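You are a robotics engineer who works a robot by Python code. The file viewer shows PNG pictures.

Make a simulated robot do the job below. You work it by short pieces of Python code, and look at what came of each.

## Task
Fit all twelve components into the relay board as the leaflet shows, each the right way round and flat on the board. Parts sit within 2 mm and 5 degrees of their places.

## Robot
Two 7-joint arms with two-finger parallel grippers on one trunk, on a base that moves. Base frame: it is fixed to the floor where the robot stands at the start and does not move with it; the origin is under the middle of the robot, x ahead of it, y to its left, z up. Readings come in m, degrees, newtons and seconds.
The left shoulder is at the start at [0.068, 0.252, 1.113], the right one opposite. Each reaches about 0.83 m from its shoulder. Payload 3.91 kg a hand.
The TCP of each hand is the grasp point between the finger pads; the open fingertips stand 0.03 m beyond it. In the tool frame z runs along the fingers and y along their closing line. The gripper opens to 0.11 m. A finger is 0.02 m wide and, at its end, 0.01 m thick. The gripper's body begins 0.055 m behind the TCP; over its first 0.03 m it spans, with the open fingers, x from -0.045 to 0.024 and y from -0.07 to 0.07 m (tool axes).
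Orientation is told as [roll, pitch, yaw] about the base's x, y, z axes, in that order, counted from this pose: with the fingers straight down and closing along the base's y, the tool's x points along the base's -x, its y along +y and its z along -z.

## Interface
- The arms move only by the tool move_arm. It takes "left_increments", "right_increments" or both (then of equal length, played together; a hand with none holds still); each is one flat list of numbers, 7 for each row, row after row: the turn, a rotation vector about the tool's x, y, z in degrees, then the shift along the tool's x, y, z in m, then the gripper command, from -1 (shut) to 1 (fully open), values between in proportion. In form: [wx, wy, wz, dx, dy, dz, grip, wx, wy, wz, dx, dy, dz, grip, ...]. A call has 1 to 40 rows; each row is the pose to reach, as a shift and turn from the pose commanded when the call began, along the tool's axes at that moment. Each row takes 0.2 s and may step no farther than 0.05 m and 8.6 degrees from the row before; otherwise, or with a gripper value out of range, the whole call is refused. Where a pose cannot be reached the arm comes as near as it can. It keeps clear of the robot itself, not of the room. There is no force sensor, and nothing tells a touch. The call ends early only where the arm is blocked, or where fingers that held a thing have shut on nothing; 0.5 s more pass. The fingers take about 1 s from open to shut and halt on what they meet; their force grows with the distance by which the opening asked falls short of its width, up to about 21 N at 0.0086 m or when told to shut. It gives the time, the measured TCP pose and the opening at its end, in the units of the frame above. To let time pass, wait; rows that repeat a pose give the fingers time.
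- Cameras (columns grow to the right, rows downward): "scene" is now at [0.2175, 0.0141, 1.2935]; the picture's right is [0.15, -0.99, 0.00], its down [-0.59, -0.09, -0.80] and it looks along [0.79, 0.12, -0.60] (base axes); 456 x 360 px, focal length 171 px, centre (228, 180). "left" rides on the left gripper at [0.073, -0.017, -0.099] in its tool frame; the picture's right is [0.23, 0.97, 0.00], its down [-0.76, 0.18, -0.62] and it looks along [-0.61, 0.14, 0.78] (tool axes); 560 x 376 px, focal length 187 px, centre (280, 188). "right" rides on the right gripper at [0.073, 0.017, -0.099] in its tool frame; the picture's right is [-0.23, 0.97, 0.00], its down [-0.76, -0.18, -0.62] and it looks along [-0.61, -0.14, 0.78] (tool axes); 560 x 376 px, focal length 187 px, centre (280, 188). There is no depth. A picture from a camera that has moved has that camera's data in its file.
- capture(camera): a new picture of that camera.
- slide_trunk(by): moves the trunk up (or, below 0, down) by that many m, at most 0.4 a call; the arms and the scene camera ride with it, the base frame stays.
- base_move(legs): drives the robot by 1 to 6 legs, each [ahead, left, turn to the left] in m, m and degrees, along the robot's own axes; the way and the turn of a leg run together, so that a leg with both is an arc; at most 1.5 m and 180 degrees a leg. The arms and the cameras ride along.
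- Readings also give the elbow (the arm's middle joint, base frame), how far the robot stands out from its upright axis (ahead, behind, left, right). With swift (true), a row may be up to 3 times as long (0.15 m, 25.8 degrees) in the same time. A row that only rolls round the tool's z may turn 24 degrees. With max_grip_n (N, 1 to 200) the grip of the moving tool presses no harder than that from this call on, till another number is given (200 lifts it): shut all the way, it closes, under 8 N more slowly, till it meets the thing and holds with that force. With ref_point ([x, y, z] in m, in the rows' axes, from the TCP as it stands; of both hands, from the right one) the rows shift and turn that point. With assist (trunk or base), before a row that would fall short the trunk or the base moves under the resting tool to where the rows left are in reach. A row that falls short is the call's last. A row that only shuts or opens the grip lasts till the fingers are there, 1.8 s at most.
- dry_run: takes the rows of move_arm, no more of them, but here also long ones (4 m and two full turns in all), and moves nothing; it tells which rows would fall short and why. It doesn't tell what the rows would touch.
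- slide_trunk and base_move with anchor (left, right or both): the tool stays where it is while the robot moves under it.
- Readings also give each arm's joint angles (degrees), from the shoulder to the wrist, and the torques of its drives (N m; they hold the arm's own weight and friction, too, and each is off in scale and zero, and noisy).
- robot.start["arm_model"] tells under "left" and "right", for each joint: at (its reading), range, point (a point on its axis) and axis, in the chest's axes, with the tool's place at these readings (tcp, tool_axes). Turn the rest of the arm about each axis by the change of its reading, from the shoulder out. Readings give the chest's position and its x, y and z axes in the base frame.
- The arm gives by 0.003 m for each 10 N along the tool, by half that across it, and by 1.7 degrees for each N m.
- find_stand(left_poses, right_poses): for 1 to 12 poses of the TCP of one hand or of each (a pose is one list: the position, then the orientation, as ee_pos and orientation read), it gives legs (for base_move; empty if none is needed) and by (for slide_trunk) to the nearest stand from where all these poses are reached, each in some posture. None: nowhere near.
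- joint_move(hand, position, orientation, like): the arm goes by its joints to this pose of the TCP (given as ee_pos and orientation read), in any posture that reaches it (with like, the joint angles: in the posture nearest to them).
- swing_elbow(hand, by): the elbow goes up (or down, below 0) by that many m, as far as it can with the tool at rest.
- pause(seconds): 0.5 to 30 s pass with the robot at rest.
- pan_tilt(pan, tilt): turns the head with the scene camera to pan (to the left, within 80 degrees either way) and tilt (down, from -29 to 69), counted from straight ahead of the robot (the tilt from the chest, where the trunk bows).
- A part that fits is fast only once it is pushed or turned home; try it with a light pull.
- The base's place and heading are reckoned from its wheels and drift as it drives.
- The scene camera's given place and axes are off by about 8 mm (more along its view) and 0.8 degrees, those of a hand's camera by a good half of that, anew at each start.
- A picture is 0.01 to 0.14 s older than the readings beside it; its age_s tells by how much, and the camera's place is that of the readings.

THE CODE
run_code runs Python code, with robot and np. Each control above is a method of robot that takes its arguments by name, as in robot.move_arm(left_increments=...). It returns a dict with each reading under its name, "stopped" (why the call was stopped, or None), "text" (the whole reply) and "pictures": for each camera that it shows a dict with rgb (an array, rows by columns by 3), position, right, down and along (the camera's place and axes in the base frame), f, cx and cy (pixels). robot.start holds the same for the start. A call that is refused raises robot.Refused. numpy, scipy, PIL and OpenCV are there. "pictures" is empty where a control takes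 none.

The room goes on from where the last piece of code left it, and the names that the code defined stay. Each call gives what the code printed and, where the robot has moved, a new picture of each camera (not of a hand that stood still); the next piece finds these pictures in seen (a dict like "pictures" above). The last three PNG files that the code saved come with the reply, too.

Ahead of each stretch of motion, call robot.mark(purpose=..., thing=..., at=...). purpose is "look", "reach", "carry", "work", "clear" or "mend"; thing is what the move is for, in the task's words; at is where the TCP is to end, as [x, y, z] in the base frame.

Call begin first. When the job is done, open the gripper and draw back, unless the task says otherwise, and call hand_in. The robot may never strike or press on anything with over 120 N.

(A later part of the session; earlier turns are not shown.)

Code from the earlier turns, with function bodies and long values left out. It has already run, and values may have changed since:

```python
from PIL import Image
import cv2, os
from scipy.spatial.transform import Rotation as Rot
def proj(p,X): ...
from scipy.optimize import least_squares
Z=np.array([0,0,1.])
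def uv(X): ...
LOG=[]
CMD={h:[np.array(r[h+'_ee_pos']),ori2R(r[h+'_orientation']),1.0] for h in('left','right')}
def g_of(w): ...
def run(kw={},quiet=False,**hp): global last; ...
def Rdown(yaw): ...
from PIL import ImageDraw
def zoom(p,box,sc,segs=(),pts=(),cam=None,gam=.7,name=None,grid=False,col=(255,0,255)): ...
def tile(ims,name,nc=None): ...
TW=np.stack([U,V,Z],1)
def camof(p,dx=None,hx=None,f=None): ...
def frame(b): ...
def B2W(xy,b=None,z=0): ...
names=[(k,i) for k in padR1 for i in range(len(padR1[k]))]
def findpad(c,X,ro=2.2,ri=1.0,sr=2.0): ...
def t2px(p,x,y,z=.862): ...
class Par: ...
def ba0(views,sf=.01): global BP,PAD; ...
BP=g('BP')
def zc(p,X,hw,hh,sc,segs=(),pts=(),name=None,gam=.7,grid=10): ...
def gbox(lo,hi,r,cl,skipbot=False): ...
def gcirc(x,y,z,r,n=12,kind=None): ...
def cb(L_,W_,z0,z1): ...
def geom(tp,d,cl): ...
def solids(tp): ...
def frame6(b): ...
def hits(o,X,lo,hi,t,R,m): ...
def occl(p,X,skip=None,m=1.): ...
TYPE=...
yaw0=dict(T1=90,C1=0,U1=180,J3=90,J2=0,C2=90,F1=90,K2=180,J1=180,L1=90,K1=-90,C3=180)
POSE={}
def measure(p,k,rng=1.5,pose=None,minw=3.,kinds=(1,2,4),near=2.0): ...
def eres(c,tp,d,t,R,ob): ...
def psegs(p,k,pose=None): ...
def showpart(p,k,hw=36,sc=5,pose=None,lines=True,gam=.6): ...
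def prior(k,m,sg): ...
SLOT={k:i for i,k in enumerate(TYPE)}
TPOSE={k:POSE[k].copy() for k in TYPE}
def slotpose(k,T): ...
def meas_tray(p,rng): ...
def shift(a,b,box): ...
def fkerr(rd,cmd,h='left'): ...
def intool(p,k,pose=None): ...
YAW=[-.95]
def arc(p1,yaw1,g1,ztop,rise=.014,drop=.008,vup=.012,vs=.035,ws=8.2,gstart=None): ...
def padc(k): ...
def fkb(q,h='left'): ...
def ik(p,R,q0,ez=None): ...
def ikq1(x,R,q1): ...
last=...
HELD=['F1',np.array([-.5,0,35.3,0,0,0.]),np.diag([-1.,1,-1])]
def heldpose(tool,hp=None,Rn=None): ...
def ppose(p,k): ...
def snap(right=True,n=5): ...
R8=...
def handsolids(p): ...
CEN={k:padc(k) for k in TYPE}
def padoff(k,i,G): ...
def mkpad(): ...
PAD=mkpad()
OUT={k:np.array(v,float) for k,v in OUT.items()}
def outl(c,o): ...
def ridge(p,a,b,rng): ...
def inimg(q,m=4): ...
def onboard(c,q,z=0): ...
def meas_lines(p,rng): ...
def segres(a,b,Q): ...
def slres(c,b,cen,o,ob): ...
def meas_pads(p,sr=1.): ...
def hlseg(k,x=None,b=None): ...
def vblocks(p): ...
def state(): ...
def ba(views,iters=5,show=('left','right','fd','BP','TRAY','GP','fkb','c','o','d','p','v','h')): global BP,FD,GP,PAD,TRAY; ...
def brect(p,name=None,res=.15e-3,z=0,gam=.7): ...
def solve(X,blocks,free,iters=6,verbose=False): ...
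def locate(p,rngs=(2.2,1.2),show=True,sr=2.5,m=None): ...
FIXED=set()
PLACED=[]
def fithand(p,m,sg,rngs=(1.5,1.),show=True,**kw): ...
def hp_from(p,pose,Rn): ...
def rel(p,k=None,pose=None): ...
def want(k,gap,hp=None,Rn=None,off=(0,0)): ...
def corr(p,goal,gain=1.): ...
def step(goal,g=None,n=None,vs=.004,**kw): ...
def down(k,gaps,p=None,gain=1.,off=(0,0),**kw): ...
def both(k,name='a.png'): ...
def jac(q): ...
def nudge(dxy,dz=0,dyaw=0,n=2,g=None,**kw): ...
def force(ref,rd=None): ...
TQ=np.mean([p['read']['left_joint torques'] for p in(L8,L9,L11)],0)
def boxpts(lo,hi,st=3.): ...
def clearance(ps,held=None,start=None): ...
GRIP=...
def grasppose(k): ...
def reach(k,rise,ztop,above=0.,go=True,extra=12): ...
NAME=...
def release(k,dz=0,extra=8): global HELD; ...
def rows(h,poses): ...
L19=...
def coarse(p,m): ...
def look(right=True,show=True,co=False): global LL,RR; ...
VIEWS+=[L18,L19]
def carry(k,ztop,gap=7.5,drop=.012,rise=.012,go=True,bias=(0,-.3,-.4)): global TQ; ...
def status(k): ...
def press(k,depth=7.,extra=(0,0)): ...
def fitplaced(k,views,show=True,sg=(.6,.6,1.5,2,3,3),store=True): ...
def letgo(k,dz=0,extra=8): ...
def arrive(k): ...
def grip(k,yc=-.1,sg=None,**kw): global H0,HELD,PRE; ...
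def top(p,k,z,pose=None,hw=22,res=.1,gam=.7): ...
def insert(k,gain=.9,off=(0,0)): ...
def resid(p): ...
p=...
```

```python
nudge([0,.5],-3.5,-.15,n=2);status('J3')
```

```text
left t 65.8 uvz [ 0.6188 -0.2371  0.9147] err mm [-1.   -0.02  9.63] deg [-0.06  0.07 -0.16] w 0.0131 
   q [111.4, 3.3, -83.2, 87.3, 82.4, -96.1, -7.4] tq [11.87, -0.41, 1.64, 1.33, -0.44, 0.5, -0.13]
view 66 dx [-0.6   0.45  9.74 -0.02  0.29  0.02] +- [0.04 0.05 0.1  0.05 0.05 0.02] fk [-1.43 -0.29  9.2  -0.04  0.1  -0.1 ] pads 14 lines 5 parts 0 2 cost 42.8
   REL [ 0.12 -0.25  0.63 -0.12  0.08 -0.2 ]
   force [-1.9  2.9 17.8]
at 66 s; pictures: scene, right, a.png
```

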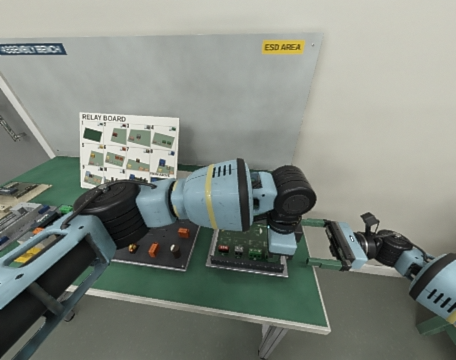

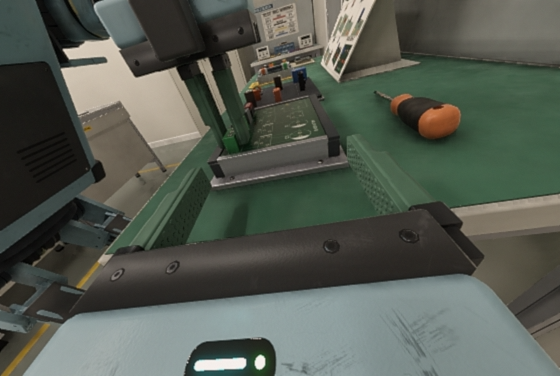

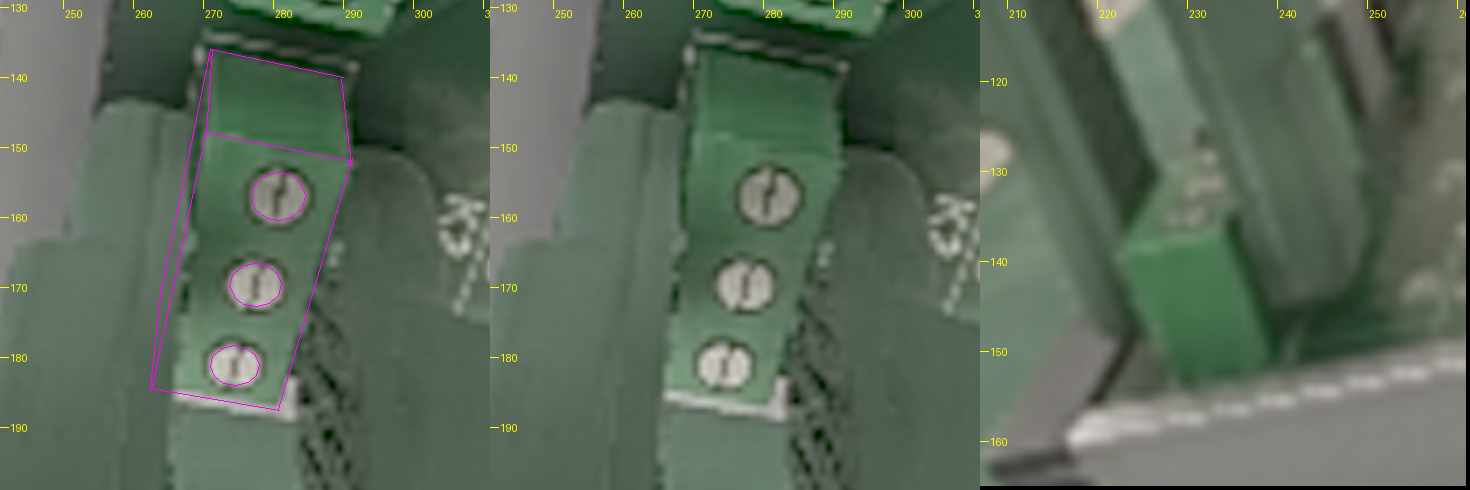

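```python
letgo('J3',8.6)
for k in('J2','J3'): fitplaced(k,[LL],sg=(1,1,2,2,.05,.05),store=False)
tile([zoom(LOG[i],(205,110,265,170),11,grid=10) for i in(67,RR['id'])],'a.png')
print(shift(LOG[67],RR,(223,134,235,144)),shift(LOG[67],RR,(208,153,260,178)))
```

```text
left t 66.6 uvz [ 0.6186 -0.2372  0.9148] err mm [-1.15 -0.19  1.13] deg [-0.06  0.07 -0.16] w 0.021 
   q [111.5, 3.4, -83.1, 87.7, 82.4, -96.2, -7.2] tq [17.76, -0.81, 7.12, 2.16, -0.13, -0.08, -0.01]
view 68 dx [-0.83  0.34  1.12  0.01  0.22 -0.06] +- [0.04 0.05 0.11 0.05 0.05 0.02] fk [-1.59 -0.46  1.13 -0.05  0.07 -0.15] pads 13 lines 5 parts 0 2 cost 41.1
J3 placed [ 0.51 -0.14  0.    0.    0.   -0.73] +- [0.07 0.06 0.02 0.05 0.05 0.33]
J2 placed [-0.26 -0.36  0.56  0.   -0.   -0.31] +- [0.08 0.06 0.33 0.05 0.05 0.24]
J3 placed [-0.26 -0.39  1.49  0.   -0.   -0.69] +- [0.28 0.09 0.49 0.05 0.05 0.32]
[-1.0446 -0.9215] [-0.776   0.1564]
at 67 s; pictures: scene, right, left, b.png, a.png
```

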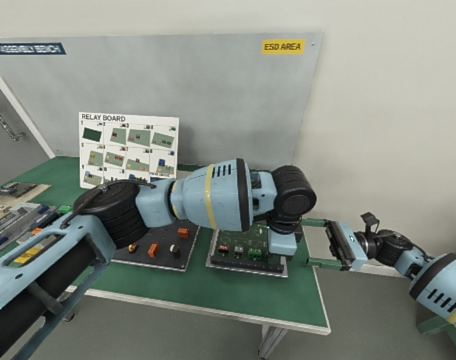

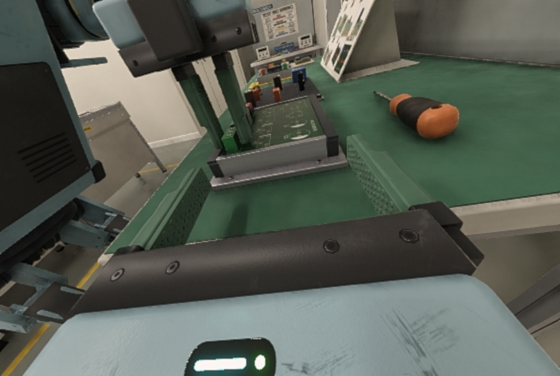

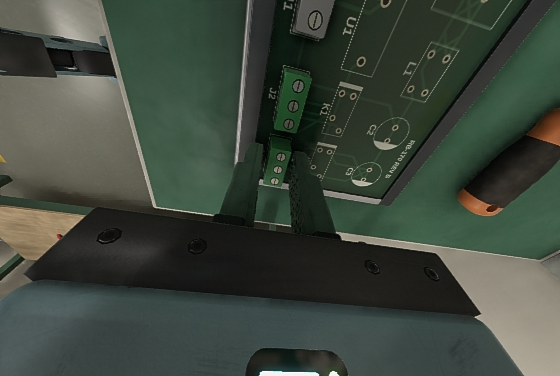

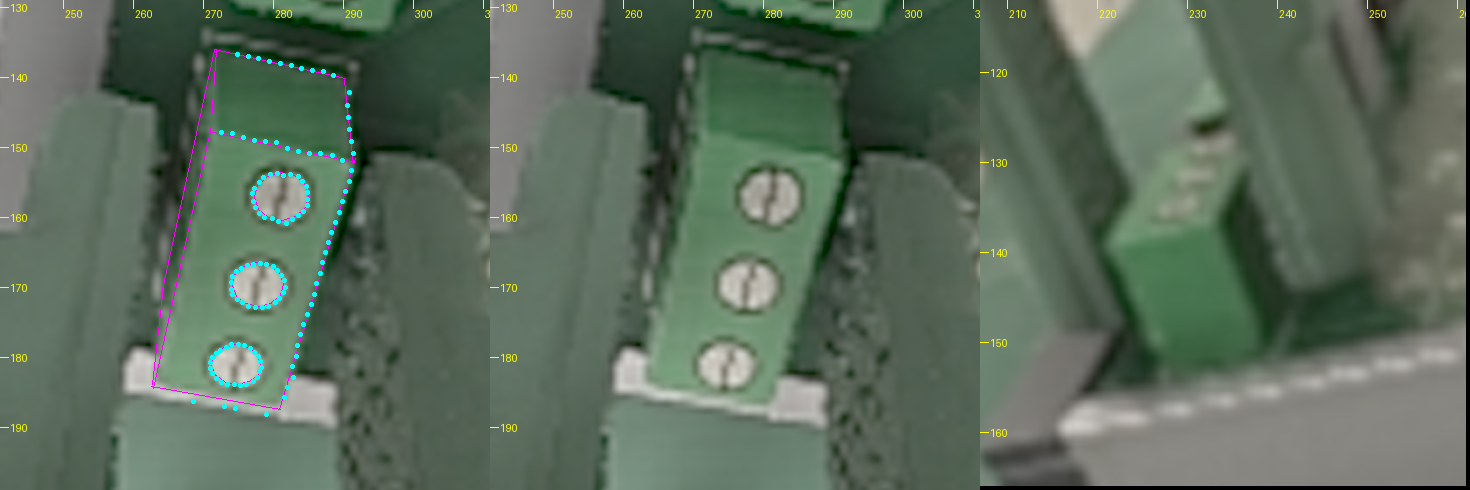

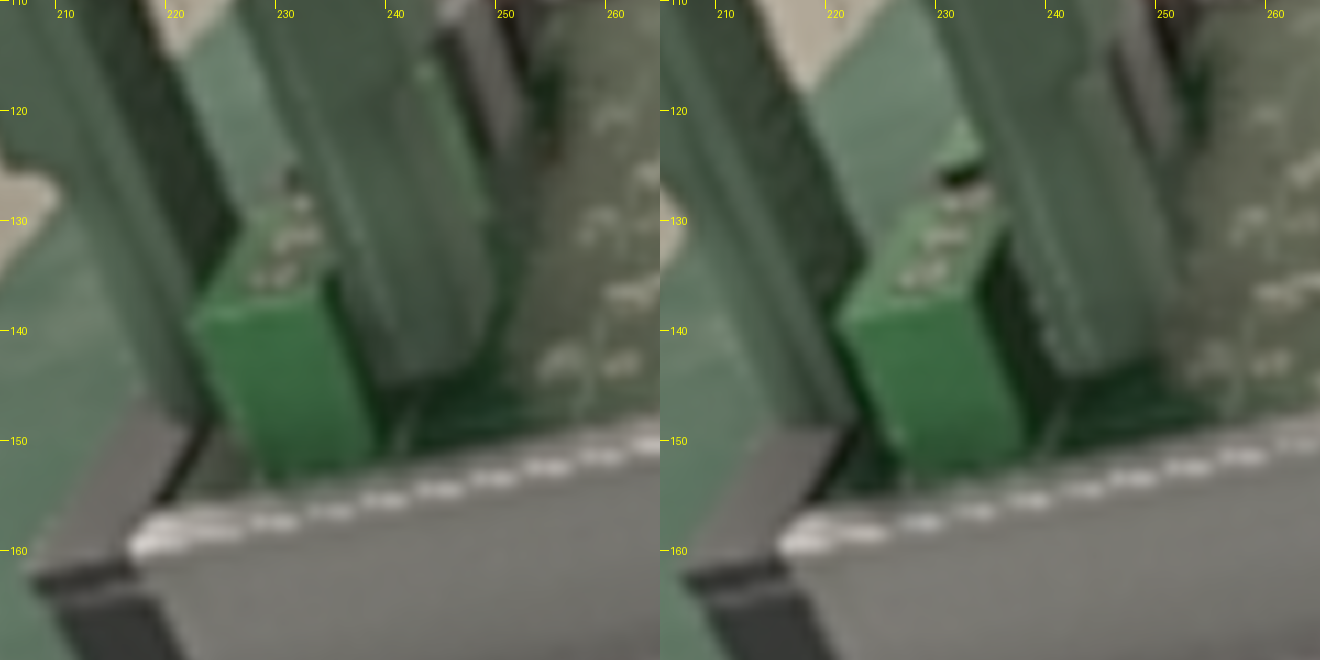

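```python
TR=.1
def synth():
    im=Image.new('L',(1800,1300),0);d=ImageDraw.Draw(im);T=lambda x,y:((x+90)/TR-.5,(y+58)/TR-.5)
    for k in TYPE:
        cx,cy=CEN[k]
        if TYPE[k] in OUT:
            for a,b in zip(*outl(CEN[k],OUT[TYPE[k]])): d.line([T(*a),T(*b)],fill=255,width=4)
        else:
            d.ellipse([T(cx-12.2,cy-12.2),T(cx+12.2,cy+12.2)],outline=255,width=4);d.chord([T(cx-12,cy-12),T(cx+12,cy+12)],-57,57,fill=255)
        if TYPE[k]=='relay': d.rectangle([T(cx-17.8,cy-7.5),T(cx-15.4,cy+7.5)],fill=255)
    for (k,i),(x,y) in zip(names,PAD):
        ro,ri=(2.5,1.4) if k=='U1' else(2.1,1.)
        d.ellipse([T(x-ro,y-ro),T(x+ro,y+ro)],fill=190);d.ellipse([T(x-ri,y-ri),T(x+ri,y+ri)],fill=0)
    return cv2.GaussianBlur(np.array(im,np.float32),(0,0),1.5)
SYN=synth()
def onplane(c,uu,vv,z=0):
    d=c['along']+((uu-c['cx'])/c['f'])[...,None]*c['right']+((vv-c['cy'])/c['f'])[...,None]*c['down'];t,R=frame(BP)
    X=c['position']+d*((t[2]+z*1e-3-c['position'][2])/d[...,2])[...,None];return X,((X-t)@R)[...,:2]*1e3
def rsyn(c,box,ss=5,blur=.6):
    x0,y0,x1,y1=box;uu,vv=np.meshgrid(x0+(np.arange((x1-x0)*ss)+.5)/ss,y0+(np.arange((y1-y0)*ss)+.5)/ss);_,xy=onplane(c,uu,vv)
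    a=cv2.remap(SYN,((xy[...,0]+90)/TR-.5).astype(np.float32),((xy[...,1]+58)/TR-.5).astype(np.float32),1)
    return cv2.resize(cv2.GaussianBlur(a,(0,0),blur*ss),(x1-x0,y1-y0),interpolation=cv2.INTER_AREA)
def regright(p,show=True):
    box=(210,90,330,165);x0,y0,x1,y1=box;hp=lambda a:a-cv2.GaussianBlur(a,(0,0),2.);I=hp(p['img'][y0:y1,x0:x1,0].astype(np.float32))
    m=fkerr(p['read'],p['cmd'],'right');p['dx']=p.get('dx',m+RB);uu,vv=np.meshgrid(np.arange(x0,x1)+.5,np.arange(y0,y1)+.5)
    for it in range(2):
        X,xy=onplane(camof(p),uu,vv);mask=(xy[...,0]>-70)&(xy[...,0]<75)&(xy[...,1]>-48)&(xy[...,1]<55)&~occl(p,X.reshape(-1,3)+Z*1e-4,None,1).reshape(uu.shape)
        mask=cv2.erode(mask.astype(np.uint8),np.ones((3,3),np.uint8))>0
        if it==0:
            best=max(((hp(rsyn(camof(p,p['dx']+[a,0,b,0,0,0]),box,3))*I)[mask].sum(),a,b) for a in np.arange(-4,4.1,1) for b in np.arange(-4,4.1,1));p['dx']=p['dx']+[best[1],0,best[2],0,0,0]
        def f(dx):
            S_=hp(rsyn(camof(p,dx),box))[mask];g=(S_@I[mask])/(S_@S_);return np.r_[(S_*g-I[mask])/4,(dx-m)/[4,4,4,.4,.4,.4]]
        o=least_squares(f,p['dx'],loss='soft_l1',diff_step=None,x_scale=[1,1,1,.2,.2,.2],jac=lambda x:np.array([(f(x+e)-f(x-e))/(2*e.sum()) for e in np.diag([.1,.1,.1,.02,.02,.02])]).T,max_nfev=15);p['dx']=o.x
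    if show: print('right',p['id'],p['dx'].round(2),'fk',m,'cost',round(o.cost),mask.sum())
    return np.hstack([I*mask,hp(rsyn(camof(p),box))*.5*mask])
RB=np.zeros(6)
a=regright(R8);Image.fromarray(np.clip(a*3+128,0,255).astype(np.uint8)).resize((1440,450),Image.BICUBIC).save('a.png');RB=R8['dx']-fkerr(R8['read'],R8['cmd'],'right')
for i in(47,57,69): regright(LOG[i])
for k,i in(('J1',46),('J2',56),('J3',68)):
    locate(LOG[i],(1.1,),show=False,m=LOG[i]['fk']);b=fitplaced(k,[LOG[i],LOG[i+1]],sg=(1,1,2,2,.05,.05),store=False)
    globals()['im'+k]=showpart(LOG[i+1],k,20,12,pose=frame6(b))
tile([imJ1,imJ2,imJ3],'b.png')
```

```text
right 13 [ 1.21 -1.41 -1.59  0.02 -0.09  0.01] fk [ 2.74  0.07 -2.25 -0.02 -0.04  0.09] cost 1600 2255
right 47 [ 1.02 -1.02 -1.5  -0.03 -0.07 -0.03] fk [ 2.86  0.39 -0.79 -0.04 -0.09 -0.04] cost 1437 2091
right 57 [ 1.5  -0.81 -1.62  0.04 -0.09  0.02] fk [ 1.64 -0.29 -1.36 -0.01 -0.05  0.09] cost 1056 1911
right 69 [ 1.47 -0.77 -1.51  0.02 -0.15  0.03] fk [ 1.53 -1.32 -0.51 -0.04  0.04 -0.01] cost 673 1749
J1 placed [ 0.39 -0.17 -0.13 -0.    0.   -0.72] +- [0.17 0.07 0.26 0.05 0.05 0.54]
J2 placed [-0.09 -0.43  0.06 -0.    0.   -0.41] +- [0.11 0.06 0.14 0.05 0.05 0.31]
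J3 placed [ 0.38 -0.14  0.23  0.   -0.   -0.58] +- [0.09 0.05 0.12 0.05 0.05 0.28]
at 67 s; pictures: a.png, b.png
```

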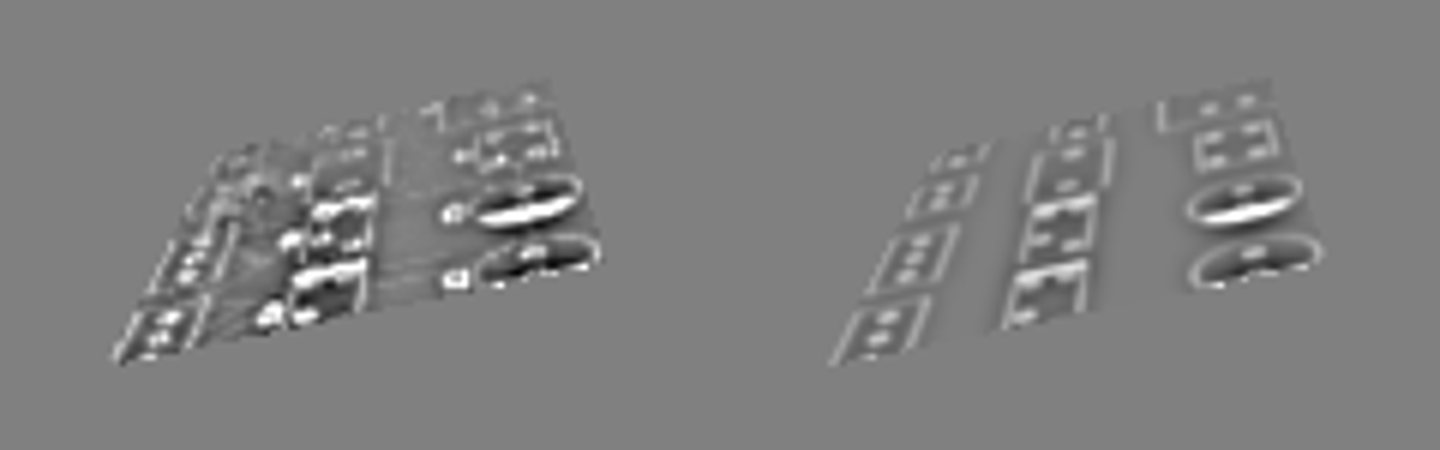

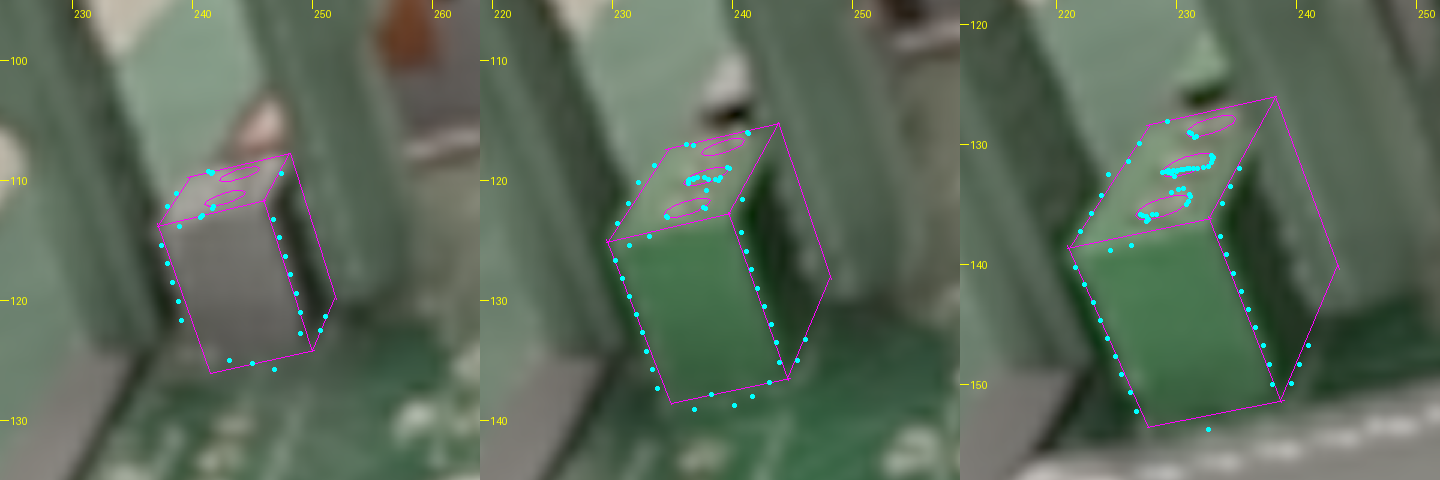

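```python
yaw0['C1']=180;TPOSE['C1'][3]+=180;GRIP['C1']=(90,6,12,0)
for p in VIEWS:
    if 'C1' in p.get('TE',{}):
        ob=measure(p,'C1',1.1,pose=frame6(TPOSE['C1']))
        if ob: p['TE']['C1']=ob
        else: p['TE'].pop('C1')
RELP={k:None for k in PLACED}
def keep_placed(fn):
    R_={k:rel(None,k,frame6(POSE[k])) for k in PLACED};fn()
    for k,e in R_.items(): POSE[k]=np.r_[uv(B2W(CEN[k]+e[:2]))*1e3,BP[3]+e[5]]
for k,i in(('J1',46),('J2',56),('J3',68)): fitplaced(k,[LOG[i],LOG[i+1]],sg=(1,1,.02,2,.05,.05))
POSE['F1']=np.r_[uv(B2W(CEN['F1']+[.3,-.1]))*1e3,BP[3]-.3]
def letgo(k,dz=0,extra=8):
    release(k,dz,extra);look();regright(RR);fitplaced(k,[LL,RR],sg=(1,1,2,2,.05,.05),store=False);fitplaced(k,[LL,RR],sg=(.6,.6,.02,2,.05,.05));FIXED.add(k);VIEWS.append(LL)
    tile([showpart(LL,k,35,7,gam=.5),showpart(LL,k,35,7,gam=.5,lines=False),showpart(RR,k,27,9,gam=.6)],'b.png')
BIAS=np.array([.1,.3,-.5])
if reach('C1',.017,.952): arrive('C1')
```

```text
J1 placed [ 0.31 -0.18 -0.   -0.    0.   -0.63] +- [0.07 0.06 0.02 0.05 0.05 0.55]
J2 placed [-0.06 -0.42  0.    0.    0.   -0.41] +- [0.07 0.05 0.02 0.05 0.05 0.31]
J3 placed [ 0.5  -0.12  0.    0.    0.   -0.64] +- [0.06 0.05 0.02 0.05 0.05 0.29]
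clearance [('J3', 2.4), ('rail', 4.4), ('C1', 5.5), ('J2', 17.3)]
25 every row is in reach
at 67 s; pictures: scene
```

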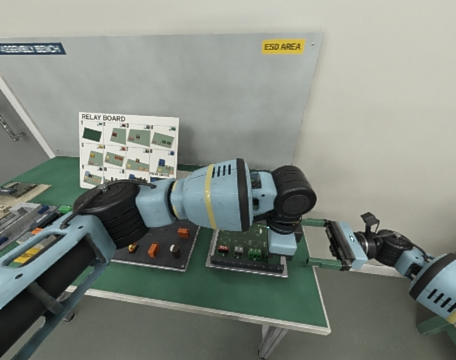

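```python
def reach(k,rise,ztop,above=0.,go=True,extra=12,minc=1.9):
    t,y=grasppose(k);ps=arc(t-TW@BIAS*1e-3+Z*above*1e-3,y,g_of((GRIP[k][2]+extra)*1e-3),ztop,rise=rise,drop=max(.002,(solids(TYPE[k])[-1][1][2]-GRIP[k][1]-above)*1e-3),vup=.016)
    ok=clearance(ps)>minc;d=robot.dry_run(left_increments=rows('left',ps));print(len(ps),d['text'])
    if ok and go and 'every row is' in d['text']:
        robot.mark(purpose='reach',thing=NAME[k],at=[float(x) for x in t]);run(left=ps);YAW[0]=y;return True
if reach('C1',.017,.952): arrive('C1')
```

```text
clearance [('J3', 2.4), ('rail', 4.4), ('C1', 5.5), ('J2', 17.3)]
25 every row is in reach
left t 72.1 uvz [0.7298 0.1347 0.8972] err mm [-0.94  0.4  -1.05] deg [ 0.    0.1  -0.01] w 0.024 
   q [105.3, 47.4, -73.8, 86.5, 80.6, -95.6, 127.1] tq [17.63, 2.18, 7.21, 2.51, -0.08, -0.08, -0.09]
view 70 dx [-1.11  0.27 -0.27 -0.    0.17  0.04] +- [0.04 0.04 0.09 0.06 0.04 0.03] fk [-1.44 -0.06 -0.51  0.01  0.12  0.01] pads 0 lines 0 parts 6 0 cost 67.9
part in tool [-0.05 -1.32 36.23]
at 72 s; pictures: scene, right, left, c.png
```

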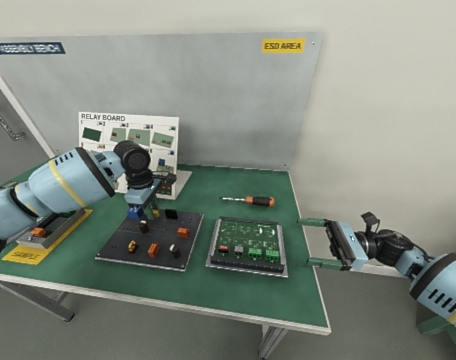

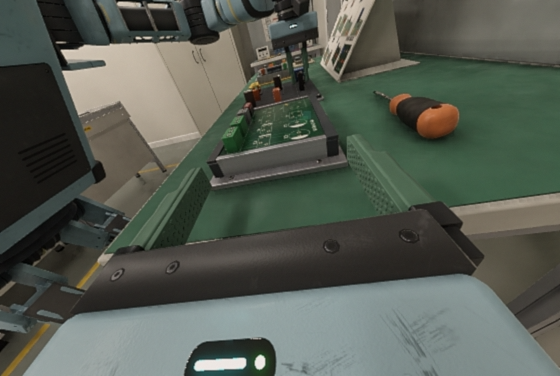

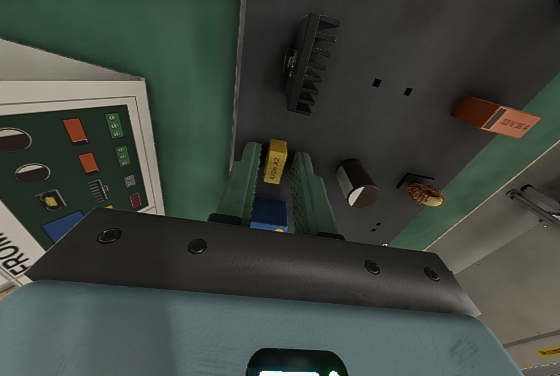

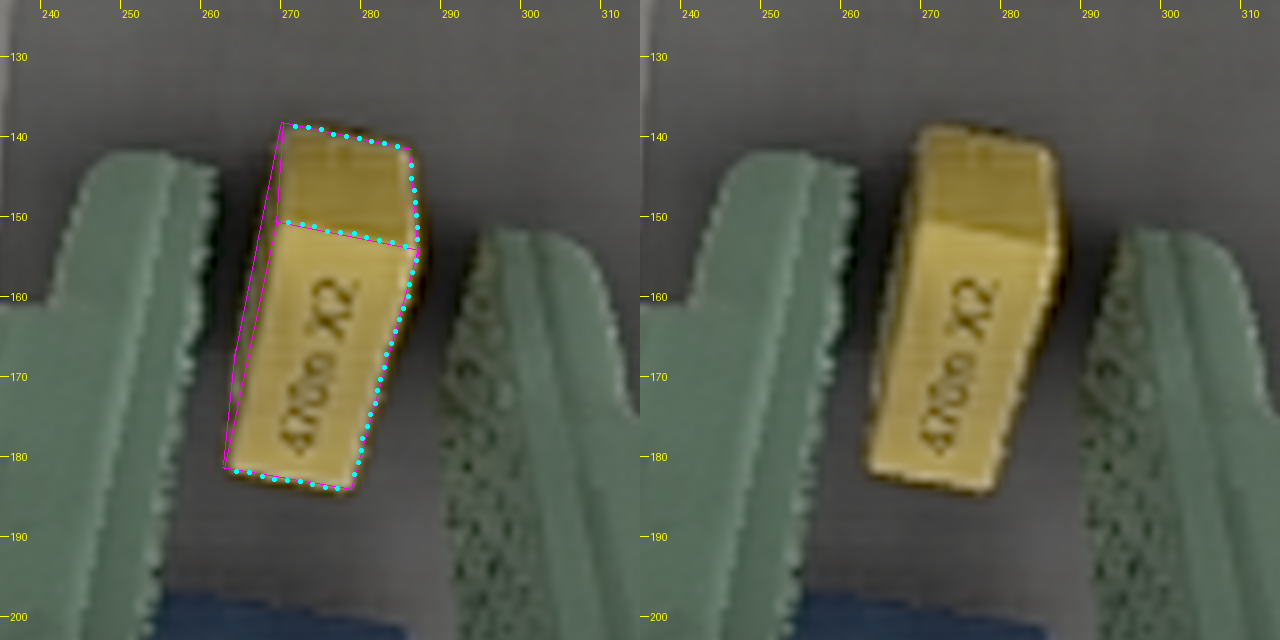

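```python
yaw0['C1']=0;TPOSE['C1'][3]-=180
for p in VIEWS:
    if 'C1' in p.get('TE',{}):
        ob=measure(p,'C1',1.1,pose=frame6(TPOSE['C1']))
        if ob: p['TE']['C1']=ob
        else: p['TE'].pop('C1')
LL['TE'].pop('U1',None)
def swap(a,b):
    for D in(SLOT,yaw0,TPOSE,GRIP,POSE): D[a],D[b]=D[b],D[a]
    for p in LOG:
        for key in('TE','E'):
            D=p.get(key,{});x,y=D.pop(a,None),D.pop(b,None)
            if x: D[b]=x
            if y: D[a]=y
swap('K1','K2')
keep_placed(lambda:ba(VIEWS,4,('left','BP','TRAY','d')))
def carry(k,ztop,gap=7.5,drop=.012,rise=.012,go=True,bias=(.4,.5,-.6),yb=-90,sg=None):
    global TQ
    t,R=want(k,gap);y=yb+BP[3];t=t-TW@np.array(bias)*1e-3;ps=arc(t,y,CMD['left'][2],ztop,rise=rise,drop=drop,vup=.011)
    dR=Rot.from_matrix(R@Rdown(y).T).as_rotvec();d0=Rot.from_matrix(CMD['left'][1]@Rdown(YAW[0]).T).as_rotvec();N=len(ps);assert np.linalg.norm(dR)<.15
    ps=[(p,Rot.from_rotvec(dR*min(1,(i+1)/(N-1))+d0*max(0,1-i/(N-1))).as_matrix()@Rk,g) for i,(p,Rk,g) in enumerate(ps)]
    ok=clearance(ps,HELD)>3;d=robot.dry_run(left_increments=rows('left',ps));print(len(ps),d['text'])
    if ok and go and 'every row is' in d['text']:
        robot.mark(purpose='carry',thing=NAME[k],at=[float(x) for x in want(k,0)[0]]);run(left=ps);YAW[0]=y;TQ=np.array(last['left_joint torques'])
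        look();h=HELD[1].copy();fithand(LL,h,sg or [.4,.25,.08,.15,.2,.3 if TYPE[k]!='cap' else 2]);print('   REL',rel(LL).round(2));both(k);return True
print(ik(want('C1',0,np.array([0,0,36.,0,0,0]),np.diag([1.,-1,-1]))[0],Rdown(89),last['left_joint angles'],1.08).round(0))
tile([showpart(LL,'U1',58,6,lines=False,gam=.5),showpart(LL,'U1',58,6,gam=.5)],'c.png')
grip('C1')
if abs(last['left_width']-.0112)<.0012: carry('C1',.955,yb=90)
```

```text
cost 1317.2204378659924
left [-4.03  3.45  6.38 -0.32  0.09  0.41] +- [0.18 0.13 0.4  0.03 0.03 0.07] 
BP [ 656.31 -174.15  879.11   -0.99] +- [0.7  0.7  0.79 0.05] 
TRAY [667.55  73.56 861.9   -0.99  61.99] +- [0.7  0.7  0.79 0.06 0.04] 
('d', 'fuse') [27.41 11.42 11.9  25.64  8.77 17.71  0.68] +- [0.41 0.41 0.81 1.13 1.61 1.13 0.3 ] 
('d', 'grey') [20.39 13.98 18.98  0.62  0.94  2.52] +- [0.17 0.12 0.13 0.16 0.07 0.04] 
('d', 'green') [30.64 13.99 18.87  0.72  1.11  2.47] +- [0.13 0.1  0.09 0.15 0.04 0.03] 
('d', 'yel') [25.88 12.22 19.6   0.8 ] +- [0.15 0.17 0.16 0.24] 
('d', 'relay') [ 28.99  13.12  24.77   0.7  -11.52   1.98   5.  ] +- [0.06 0.05 0.11 0.12 0.04 0.04 1.  ] 
('d', 'choke') [25.18 15.6   3.4   0.22] +- [0.1  0.29 0.18 0.18] 
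('d', 'tr') [ 41.65  34.79  31.67   1.39 -14.25 -10.72   3.31] +- [0.14 0.13 0.13 0.22 0.1  0.1  0.05] 
('d', 'hs') [34.44 11.81 37.43  0.19] +- [0.15 0.14 0.16 0.1 ] 
('d', 'cap') [20.92 35.03  4.56  0.63] +- [0.05 0.12 0.04 0.1 ] 
[112.  23. -83.  97.  85. -95. 164.]
left t 72.8 uvz [0.7308 0.1346 0.8981] err mm [-1.15  0.37 -0.15] deg [ 0.    0.1  -0.01] w 0.0113 
   q [105.4, 47.3, -73.8, 86.2, 80.5, -95.6, 126.9] tq [18.17, 1.44, 7.22, 2.45, -0.08, -0.06, 0.0]
view 71 dx [-1.4   0.76 -0.29  0.02  0.18  0.  ] +- [0.04 0.04 0.11 0.06 0.05 0.03] fk [-1.42  0.12  0.11  0.04  0.07  0.01] pads 0 lines 0 parts 5 0 cost 54.4
from tray [ 0.55 -0.16 35.98  0.18  0.01  0.13] pre [ 0.14 -1.53 35.85  0.18 -0.02  0.17]
in hand [ 0.35 -0.12 35.97  0.01 -0.05 -0.03] +- [0.09 0.11 0.08 0.15 0.19 0.29] n 35 cost 6.9
clearance [('rail', 9.7), ('F1', 12.8), ('U1', 14.1), ('J1', 23.1)]
13 every row is in reach
left t 75.8 uvz [ 0.6568 -0.1144  0.9236] err mm [ 1.17 -1.03  0.41] deg [-0.15  0.09  0.02] w 0.0113 
   q [107.6, 21.6, -75.7, 96.8, 80.9, -100.9, 162.8] tq [18.66, -0.21, 7.24, 2.09, -0.16, 0.0, -0.04]
view 72 dx [-0.07 -0.43 -0.1  -0.12  0.15 -0.01] +- [0.06 0.04 0.07 0.05 0.07 0.02] fk [-0.39 -0.8   0.22 -0.17  0.11  0.04] pads 12 lines 4 parts 0 2 cost 72.6
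   REL [ 1.01 -0.55  8.   -0.15 -0.12 -0.01]
in hand [ 0.43 -0.23 35.98  0.   -0.05 -0.07] +- [0.1  0.11 0.08 0.15 0.19 0.29] n 35 cost 8.7
   REL [ 1.09 -0.44  7.99 -0.16 -0.12  0.03]
at 76 s; pictures: scene, left, c.png, b.png, a.png
```

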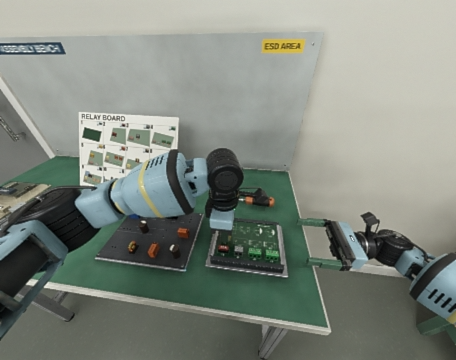

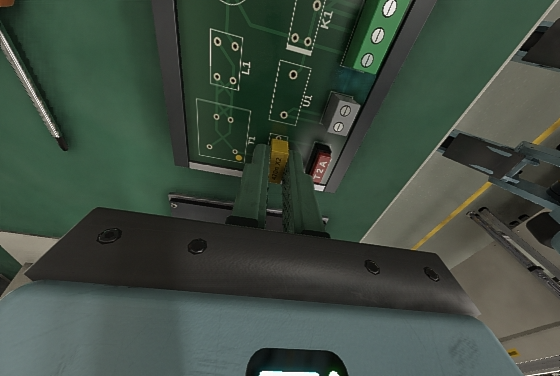

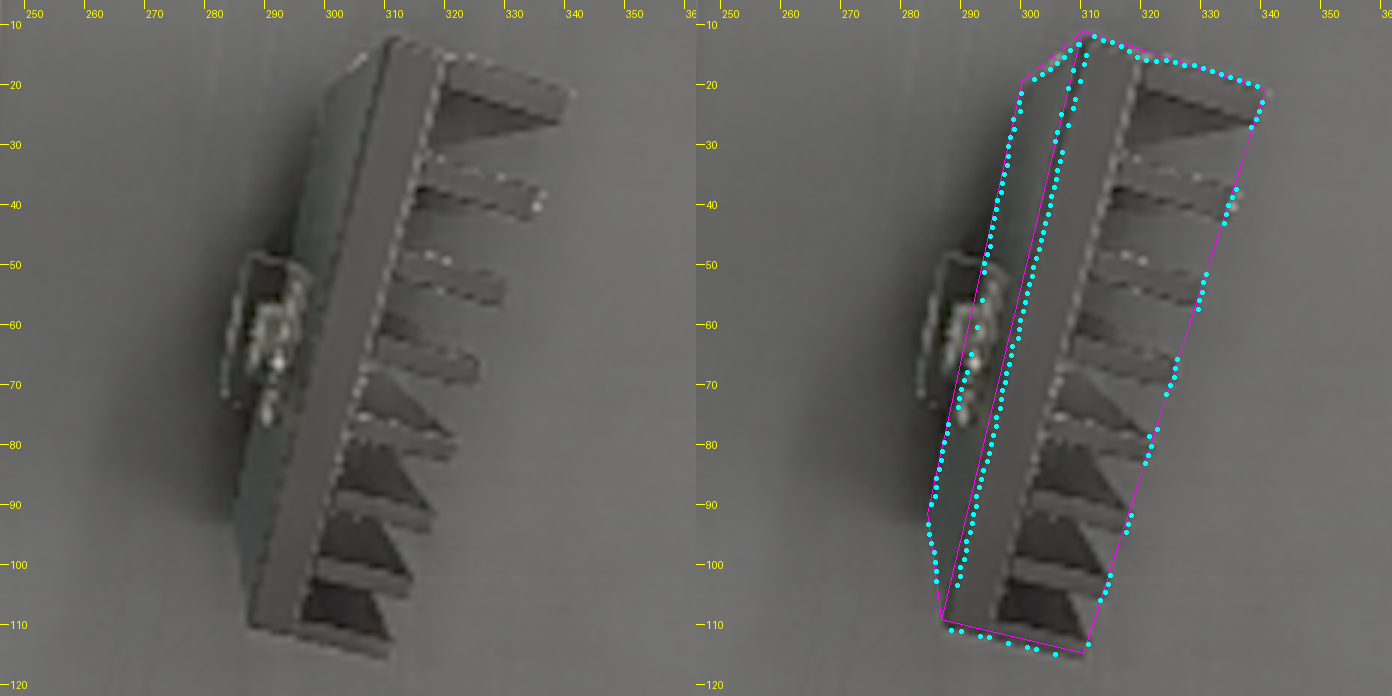

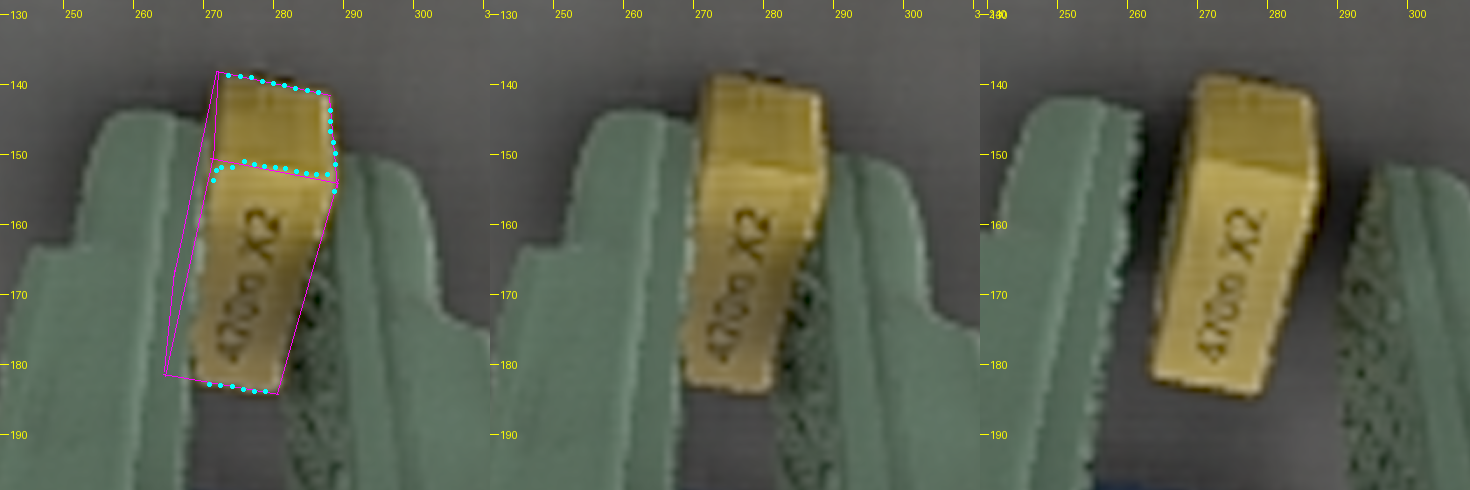

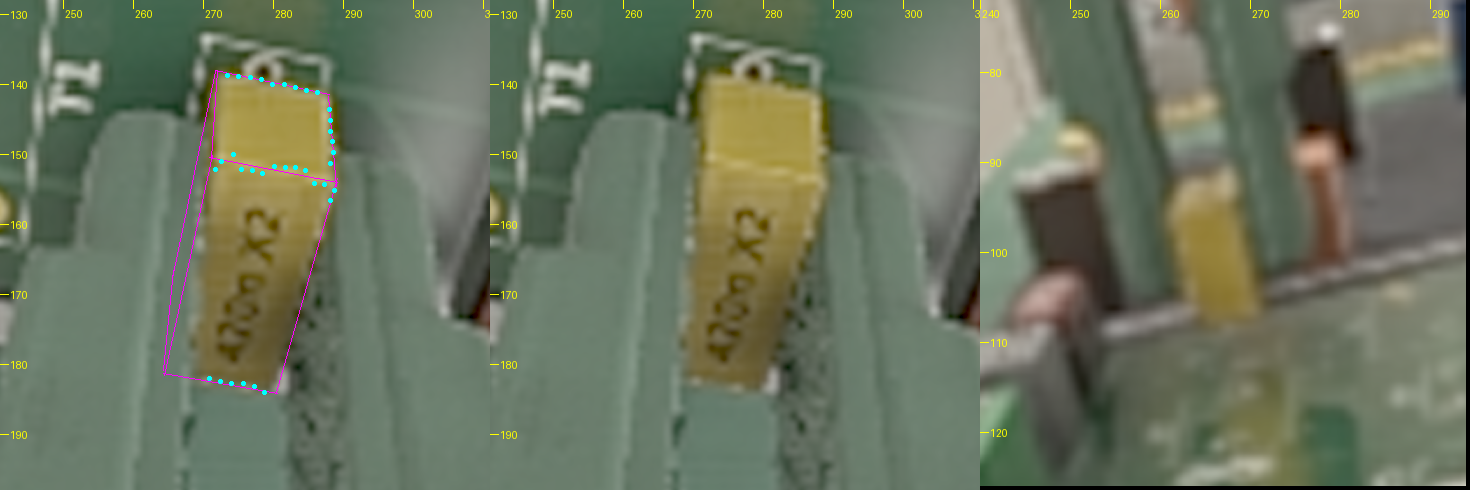

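```python
if insert('C1'):
    press('C1',5)
    if rel(LL)[2]<.6: letgo('C1',4.3)
```

```text
left t 77.1 uvz [ 0.6559 -0.112   0.9176] err mm [-0.11  0.41 -0.29] deg [-0.36  0.14  0.05] w 0.0113 
   q [107.1, 21.9, -75.9, 97.0, 80.4, -100.5, 162.5] tq [18.89, -0.36, 6.63, 2.14, -0.19, -0.4, 0.03]
view 74 dx [-0.25 -0.15 -0.18 -0.34  0.15 -0.  ] +- [0.05 0.04 0.06 0.05 0.07 0.02] fk [-0.91 -0.17  0.18 -0.34  0.17  0.  ] pads 11 lines 4 parts 0 2 cost 83.0
   REL [-0.09 -0.19  2.61 -0.01 -0.23  0.01]
   force [ 0.7 -1.7  0.2]
left t 78.1 uvz [ 0.6572 -0.1126  0.9154] err mm [ 1.08 -0.16  5.12] deg [-0.06  0.03 -0.05] w 0.0113 
   q [107.7, 21.9, -77.2, 96.9, 80.6, -99.7, 162.7] tq [14.15, -0.34, 4.43, 1.74, -0.23, 0.28, 0.03]
view 76 dx [-0.46 -0.38  5.23  0.06 -0.   -0.03] +- [0.05 0.04 0.06 0.05 0.07 0.02] fk [ 0.43 -0.64  4.75 -0.01  0.03 -0.03] pads 11 lines 4 parts 0 2 cost 89.0
   REL [-0.01 -0.11  0.41  0.14  0.17 -0.02]
   force [-0.6  1.4  9.8]
left t 79.0 uvz [ 0.6569 -0.1124  0.915 ] err mm [0.72 0.03 0.42] deg [ 0.04  0.03 -0.05] w 0.019 
   q [107.6, 21.9, -77.2, 96.9, 80.5, -99.7, 162.8] tq [18.06, 0.08, 7.54, 2.62, -0.09, -0.04, 0.0]
view 78 dx [-0.45 -0.4  -0.28  0.09  0.06 -0.02] +- [0.05 0.04 0.07 0.05 0.07 0.02] fk [-0.31  0.1  -0.46  0.06  0.05  0.02] pads 11 lines 4 parts 0 2 cost 87.7
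right 79 [ 1.47 -1.21 -1.69  0.07 -0.17 -0.01] fk [ 1.71  0.09 -2.61 -0.06 -0.04  0.  ] cost 1525 1799
C1 placed [ 0.25 -0.1   0.74 -0.    0.   -0.22] +- [0.22 0.09 0.3  0.05 0.05 0.52]
C1 placed [-0.22 -0.22  0.   -0.    0.   -0.33] +- [0.11 0.07 0.02 0.05 0.05 0.52]
at 79 s; pictures: scene, right, left, a.png, b.png
```

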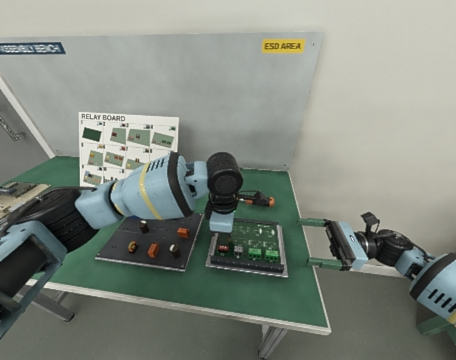

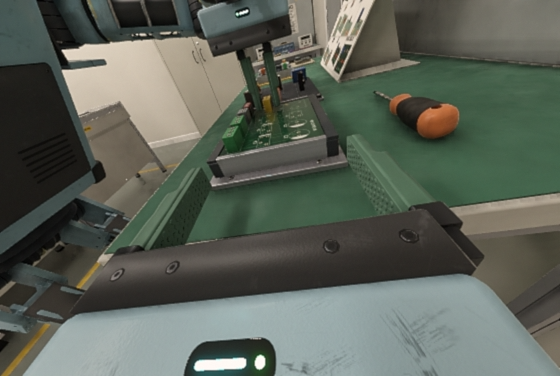

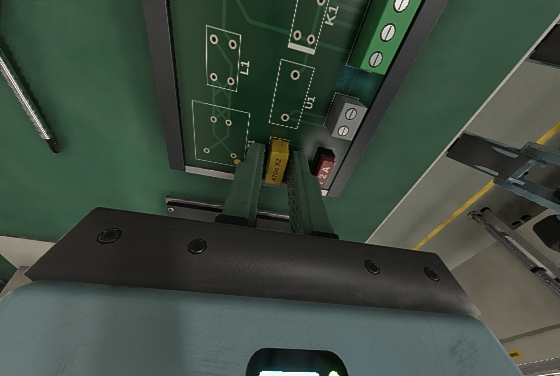

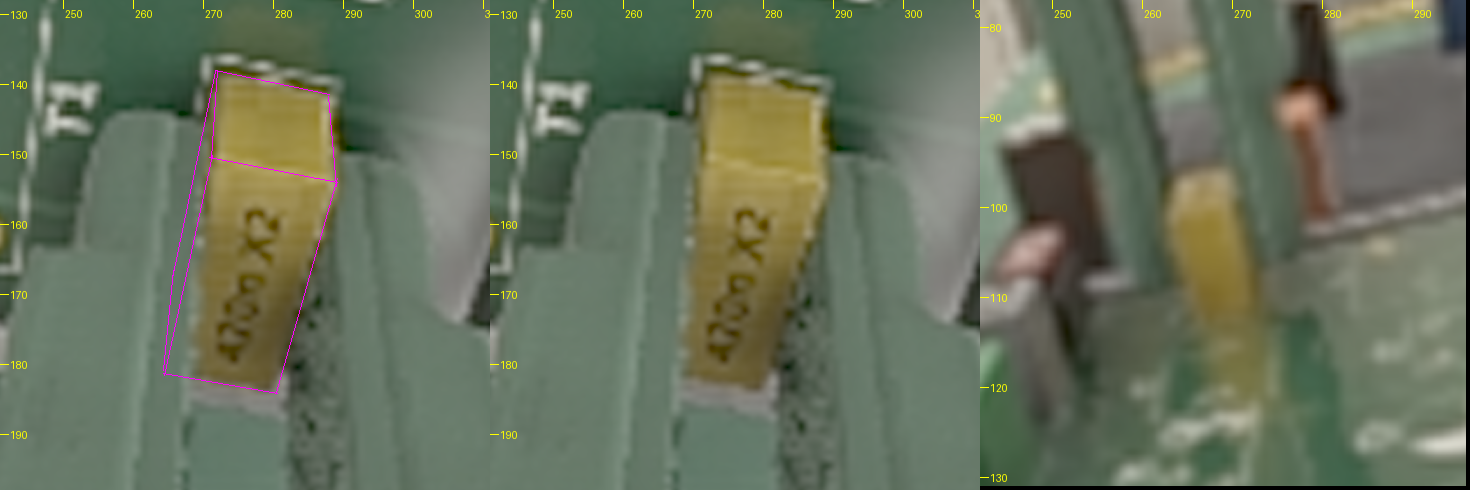

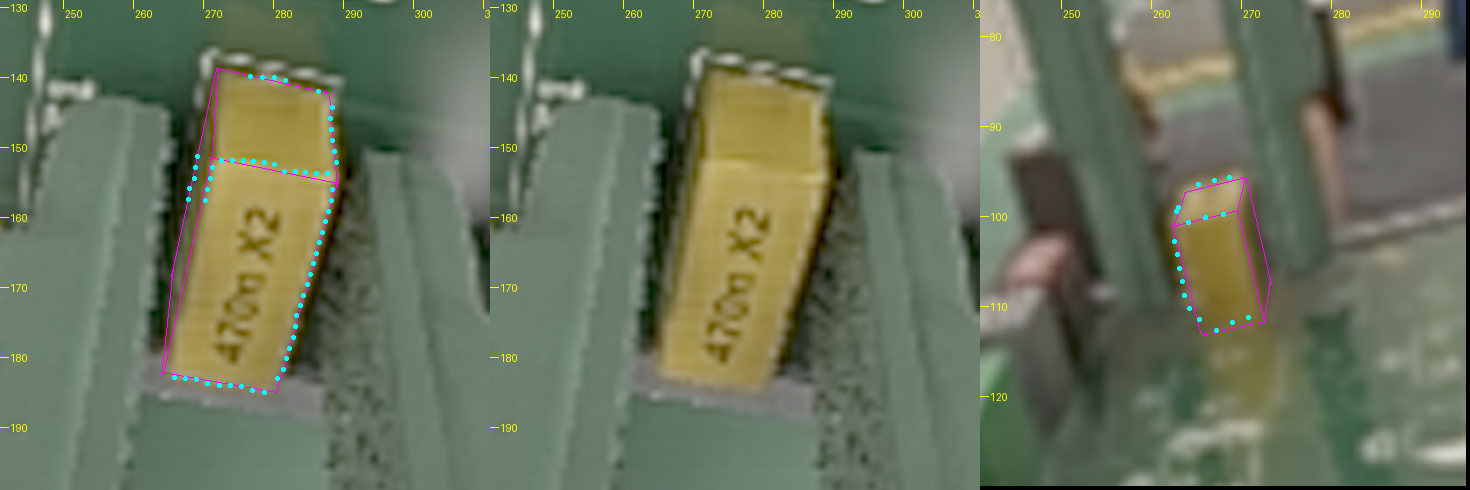

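```python
print(GRIP['K1'],TPOSE['K1'])
BIAS=np.array([-.5,0,-.4])
if reach('K1',.018,.945): arrive('K1')
```

```text
(90, 8, 13, 0) [666.4173  11.5817 861.8427 178.9372]
clearance [('C1', 3.2), ('K1', 5.4), ('F1', 9.1), ('rail', 12.4)]
8 every row is in reach
left t 81.0 uvz [0.6665 0.0123 0.8989] err mm [-0.4   0.73 -1.34] deg [-0.   -0.1  -0.21] w 0.025 
   q [104.4, 40.2, -75.1, 103.2, 80.5, -97.7, 150.6] tq [17.17, 0.36, 7.02, 2.26, -0.14, -0.05, -0.02]
view 80 dx [-0.97  0.75 -0.2   0.02 -0.04 -0.16] +- [0.06 0.08 0.13 0.08 0.07 0.05] fk [-1.74  0.8  -1.53 -0.01 -0.07 -0.13] pads 0 lines 0 parts 3 0 cost 21.6
part in tool [ 0.76 -0.45 38.2 ]
at 81 s; pictures: scene, right, left, c.png
```

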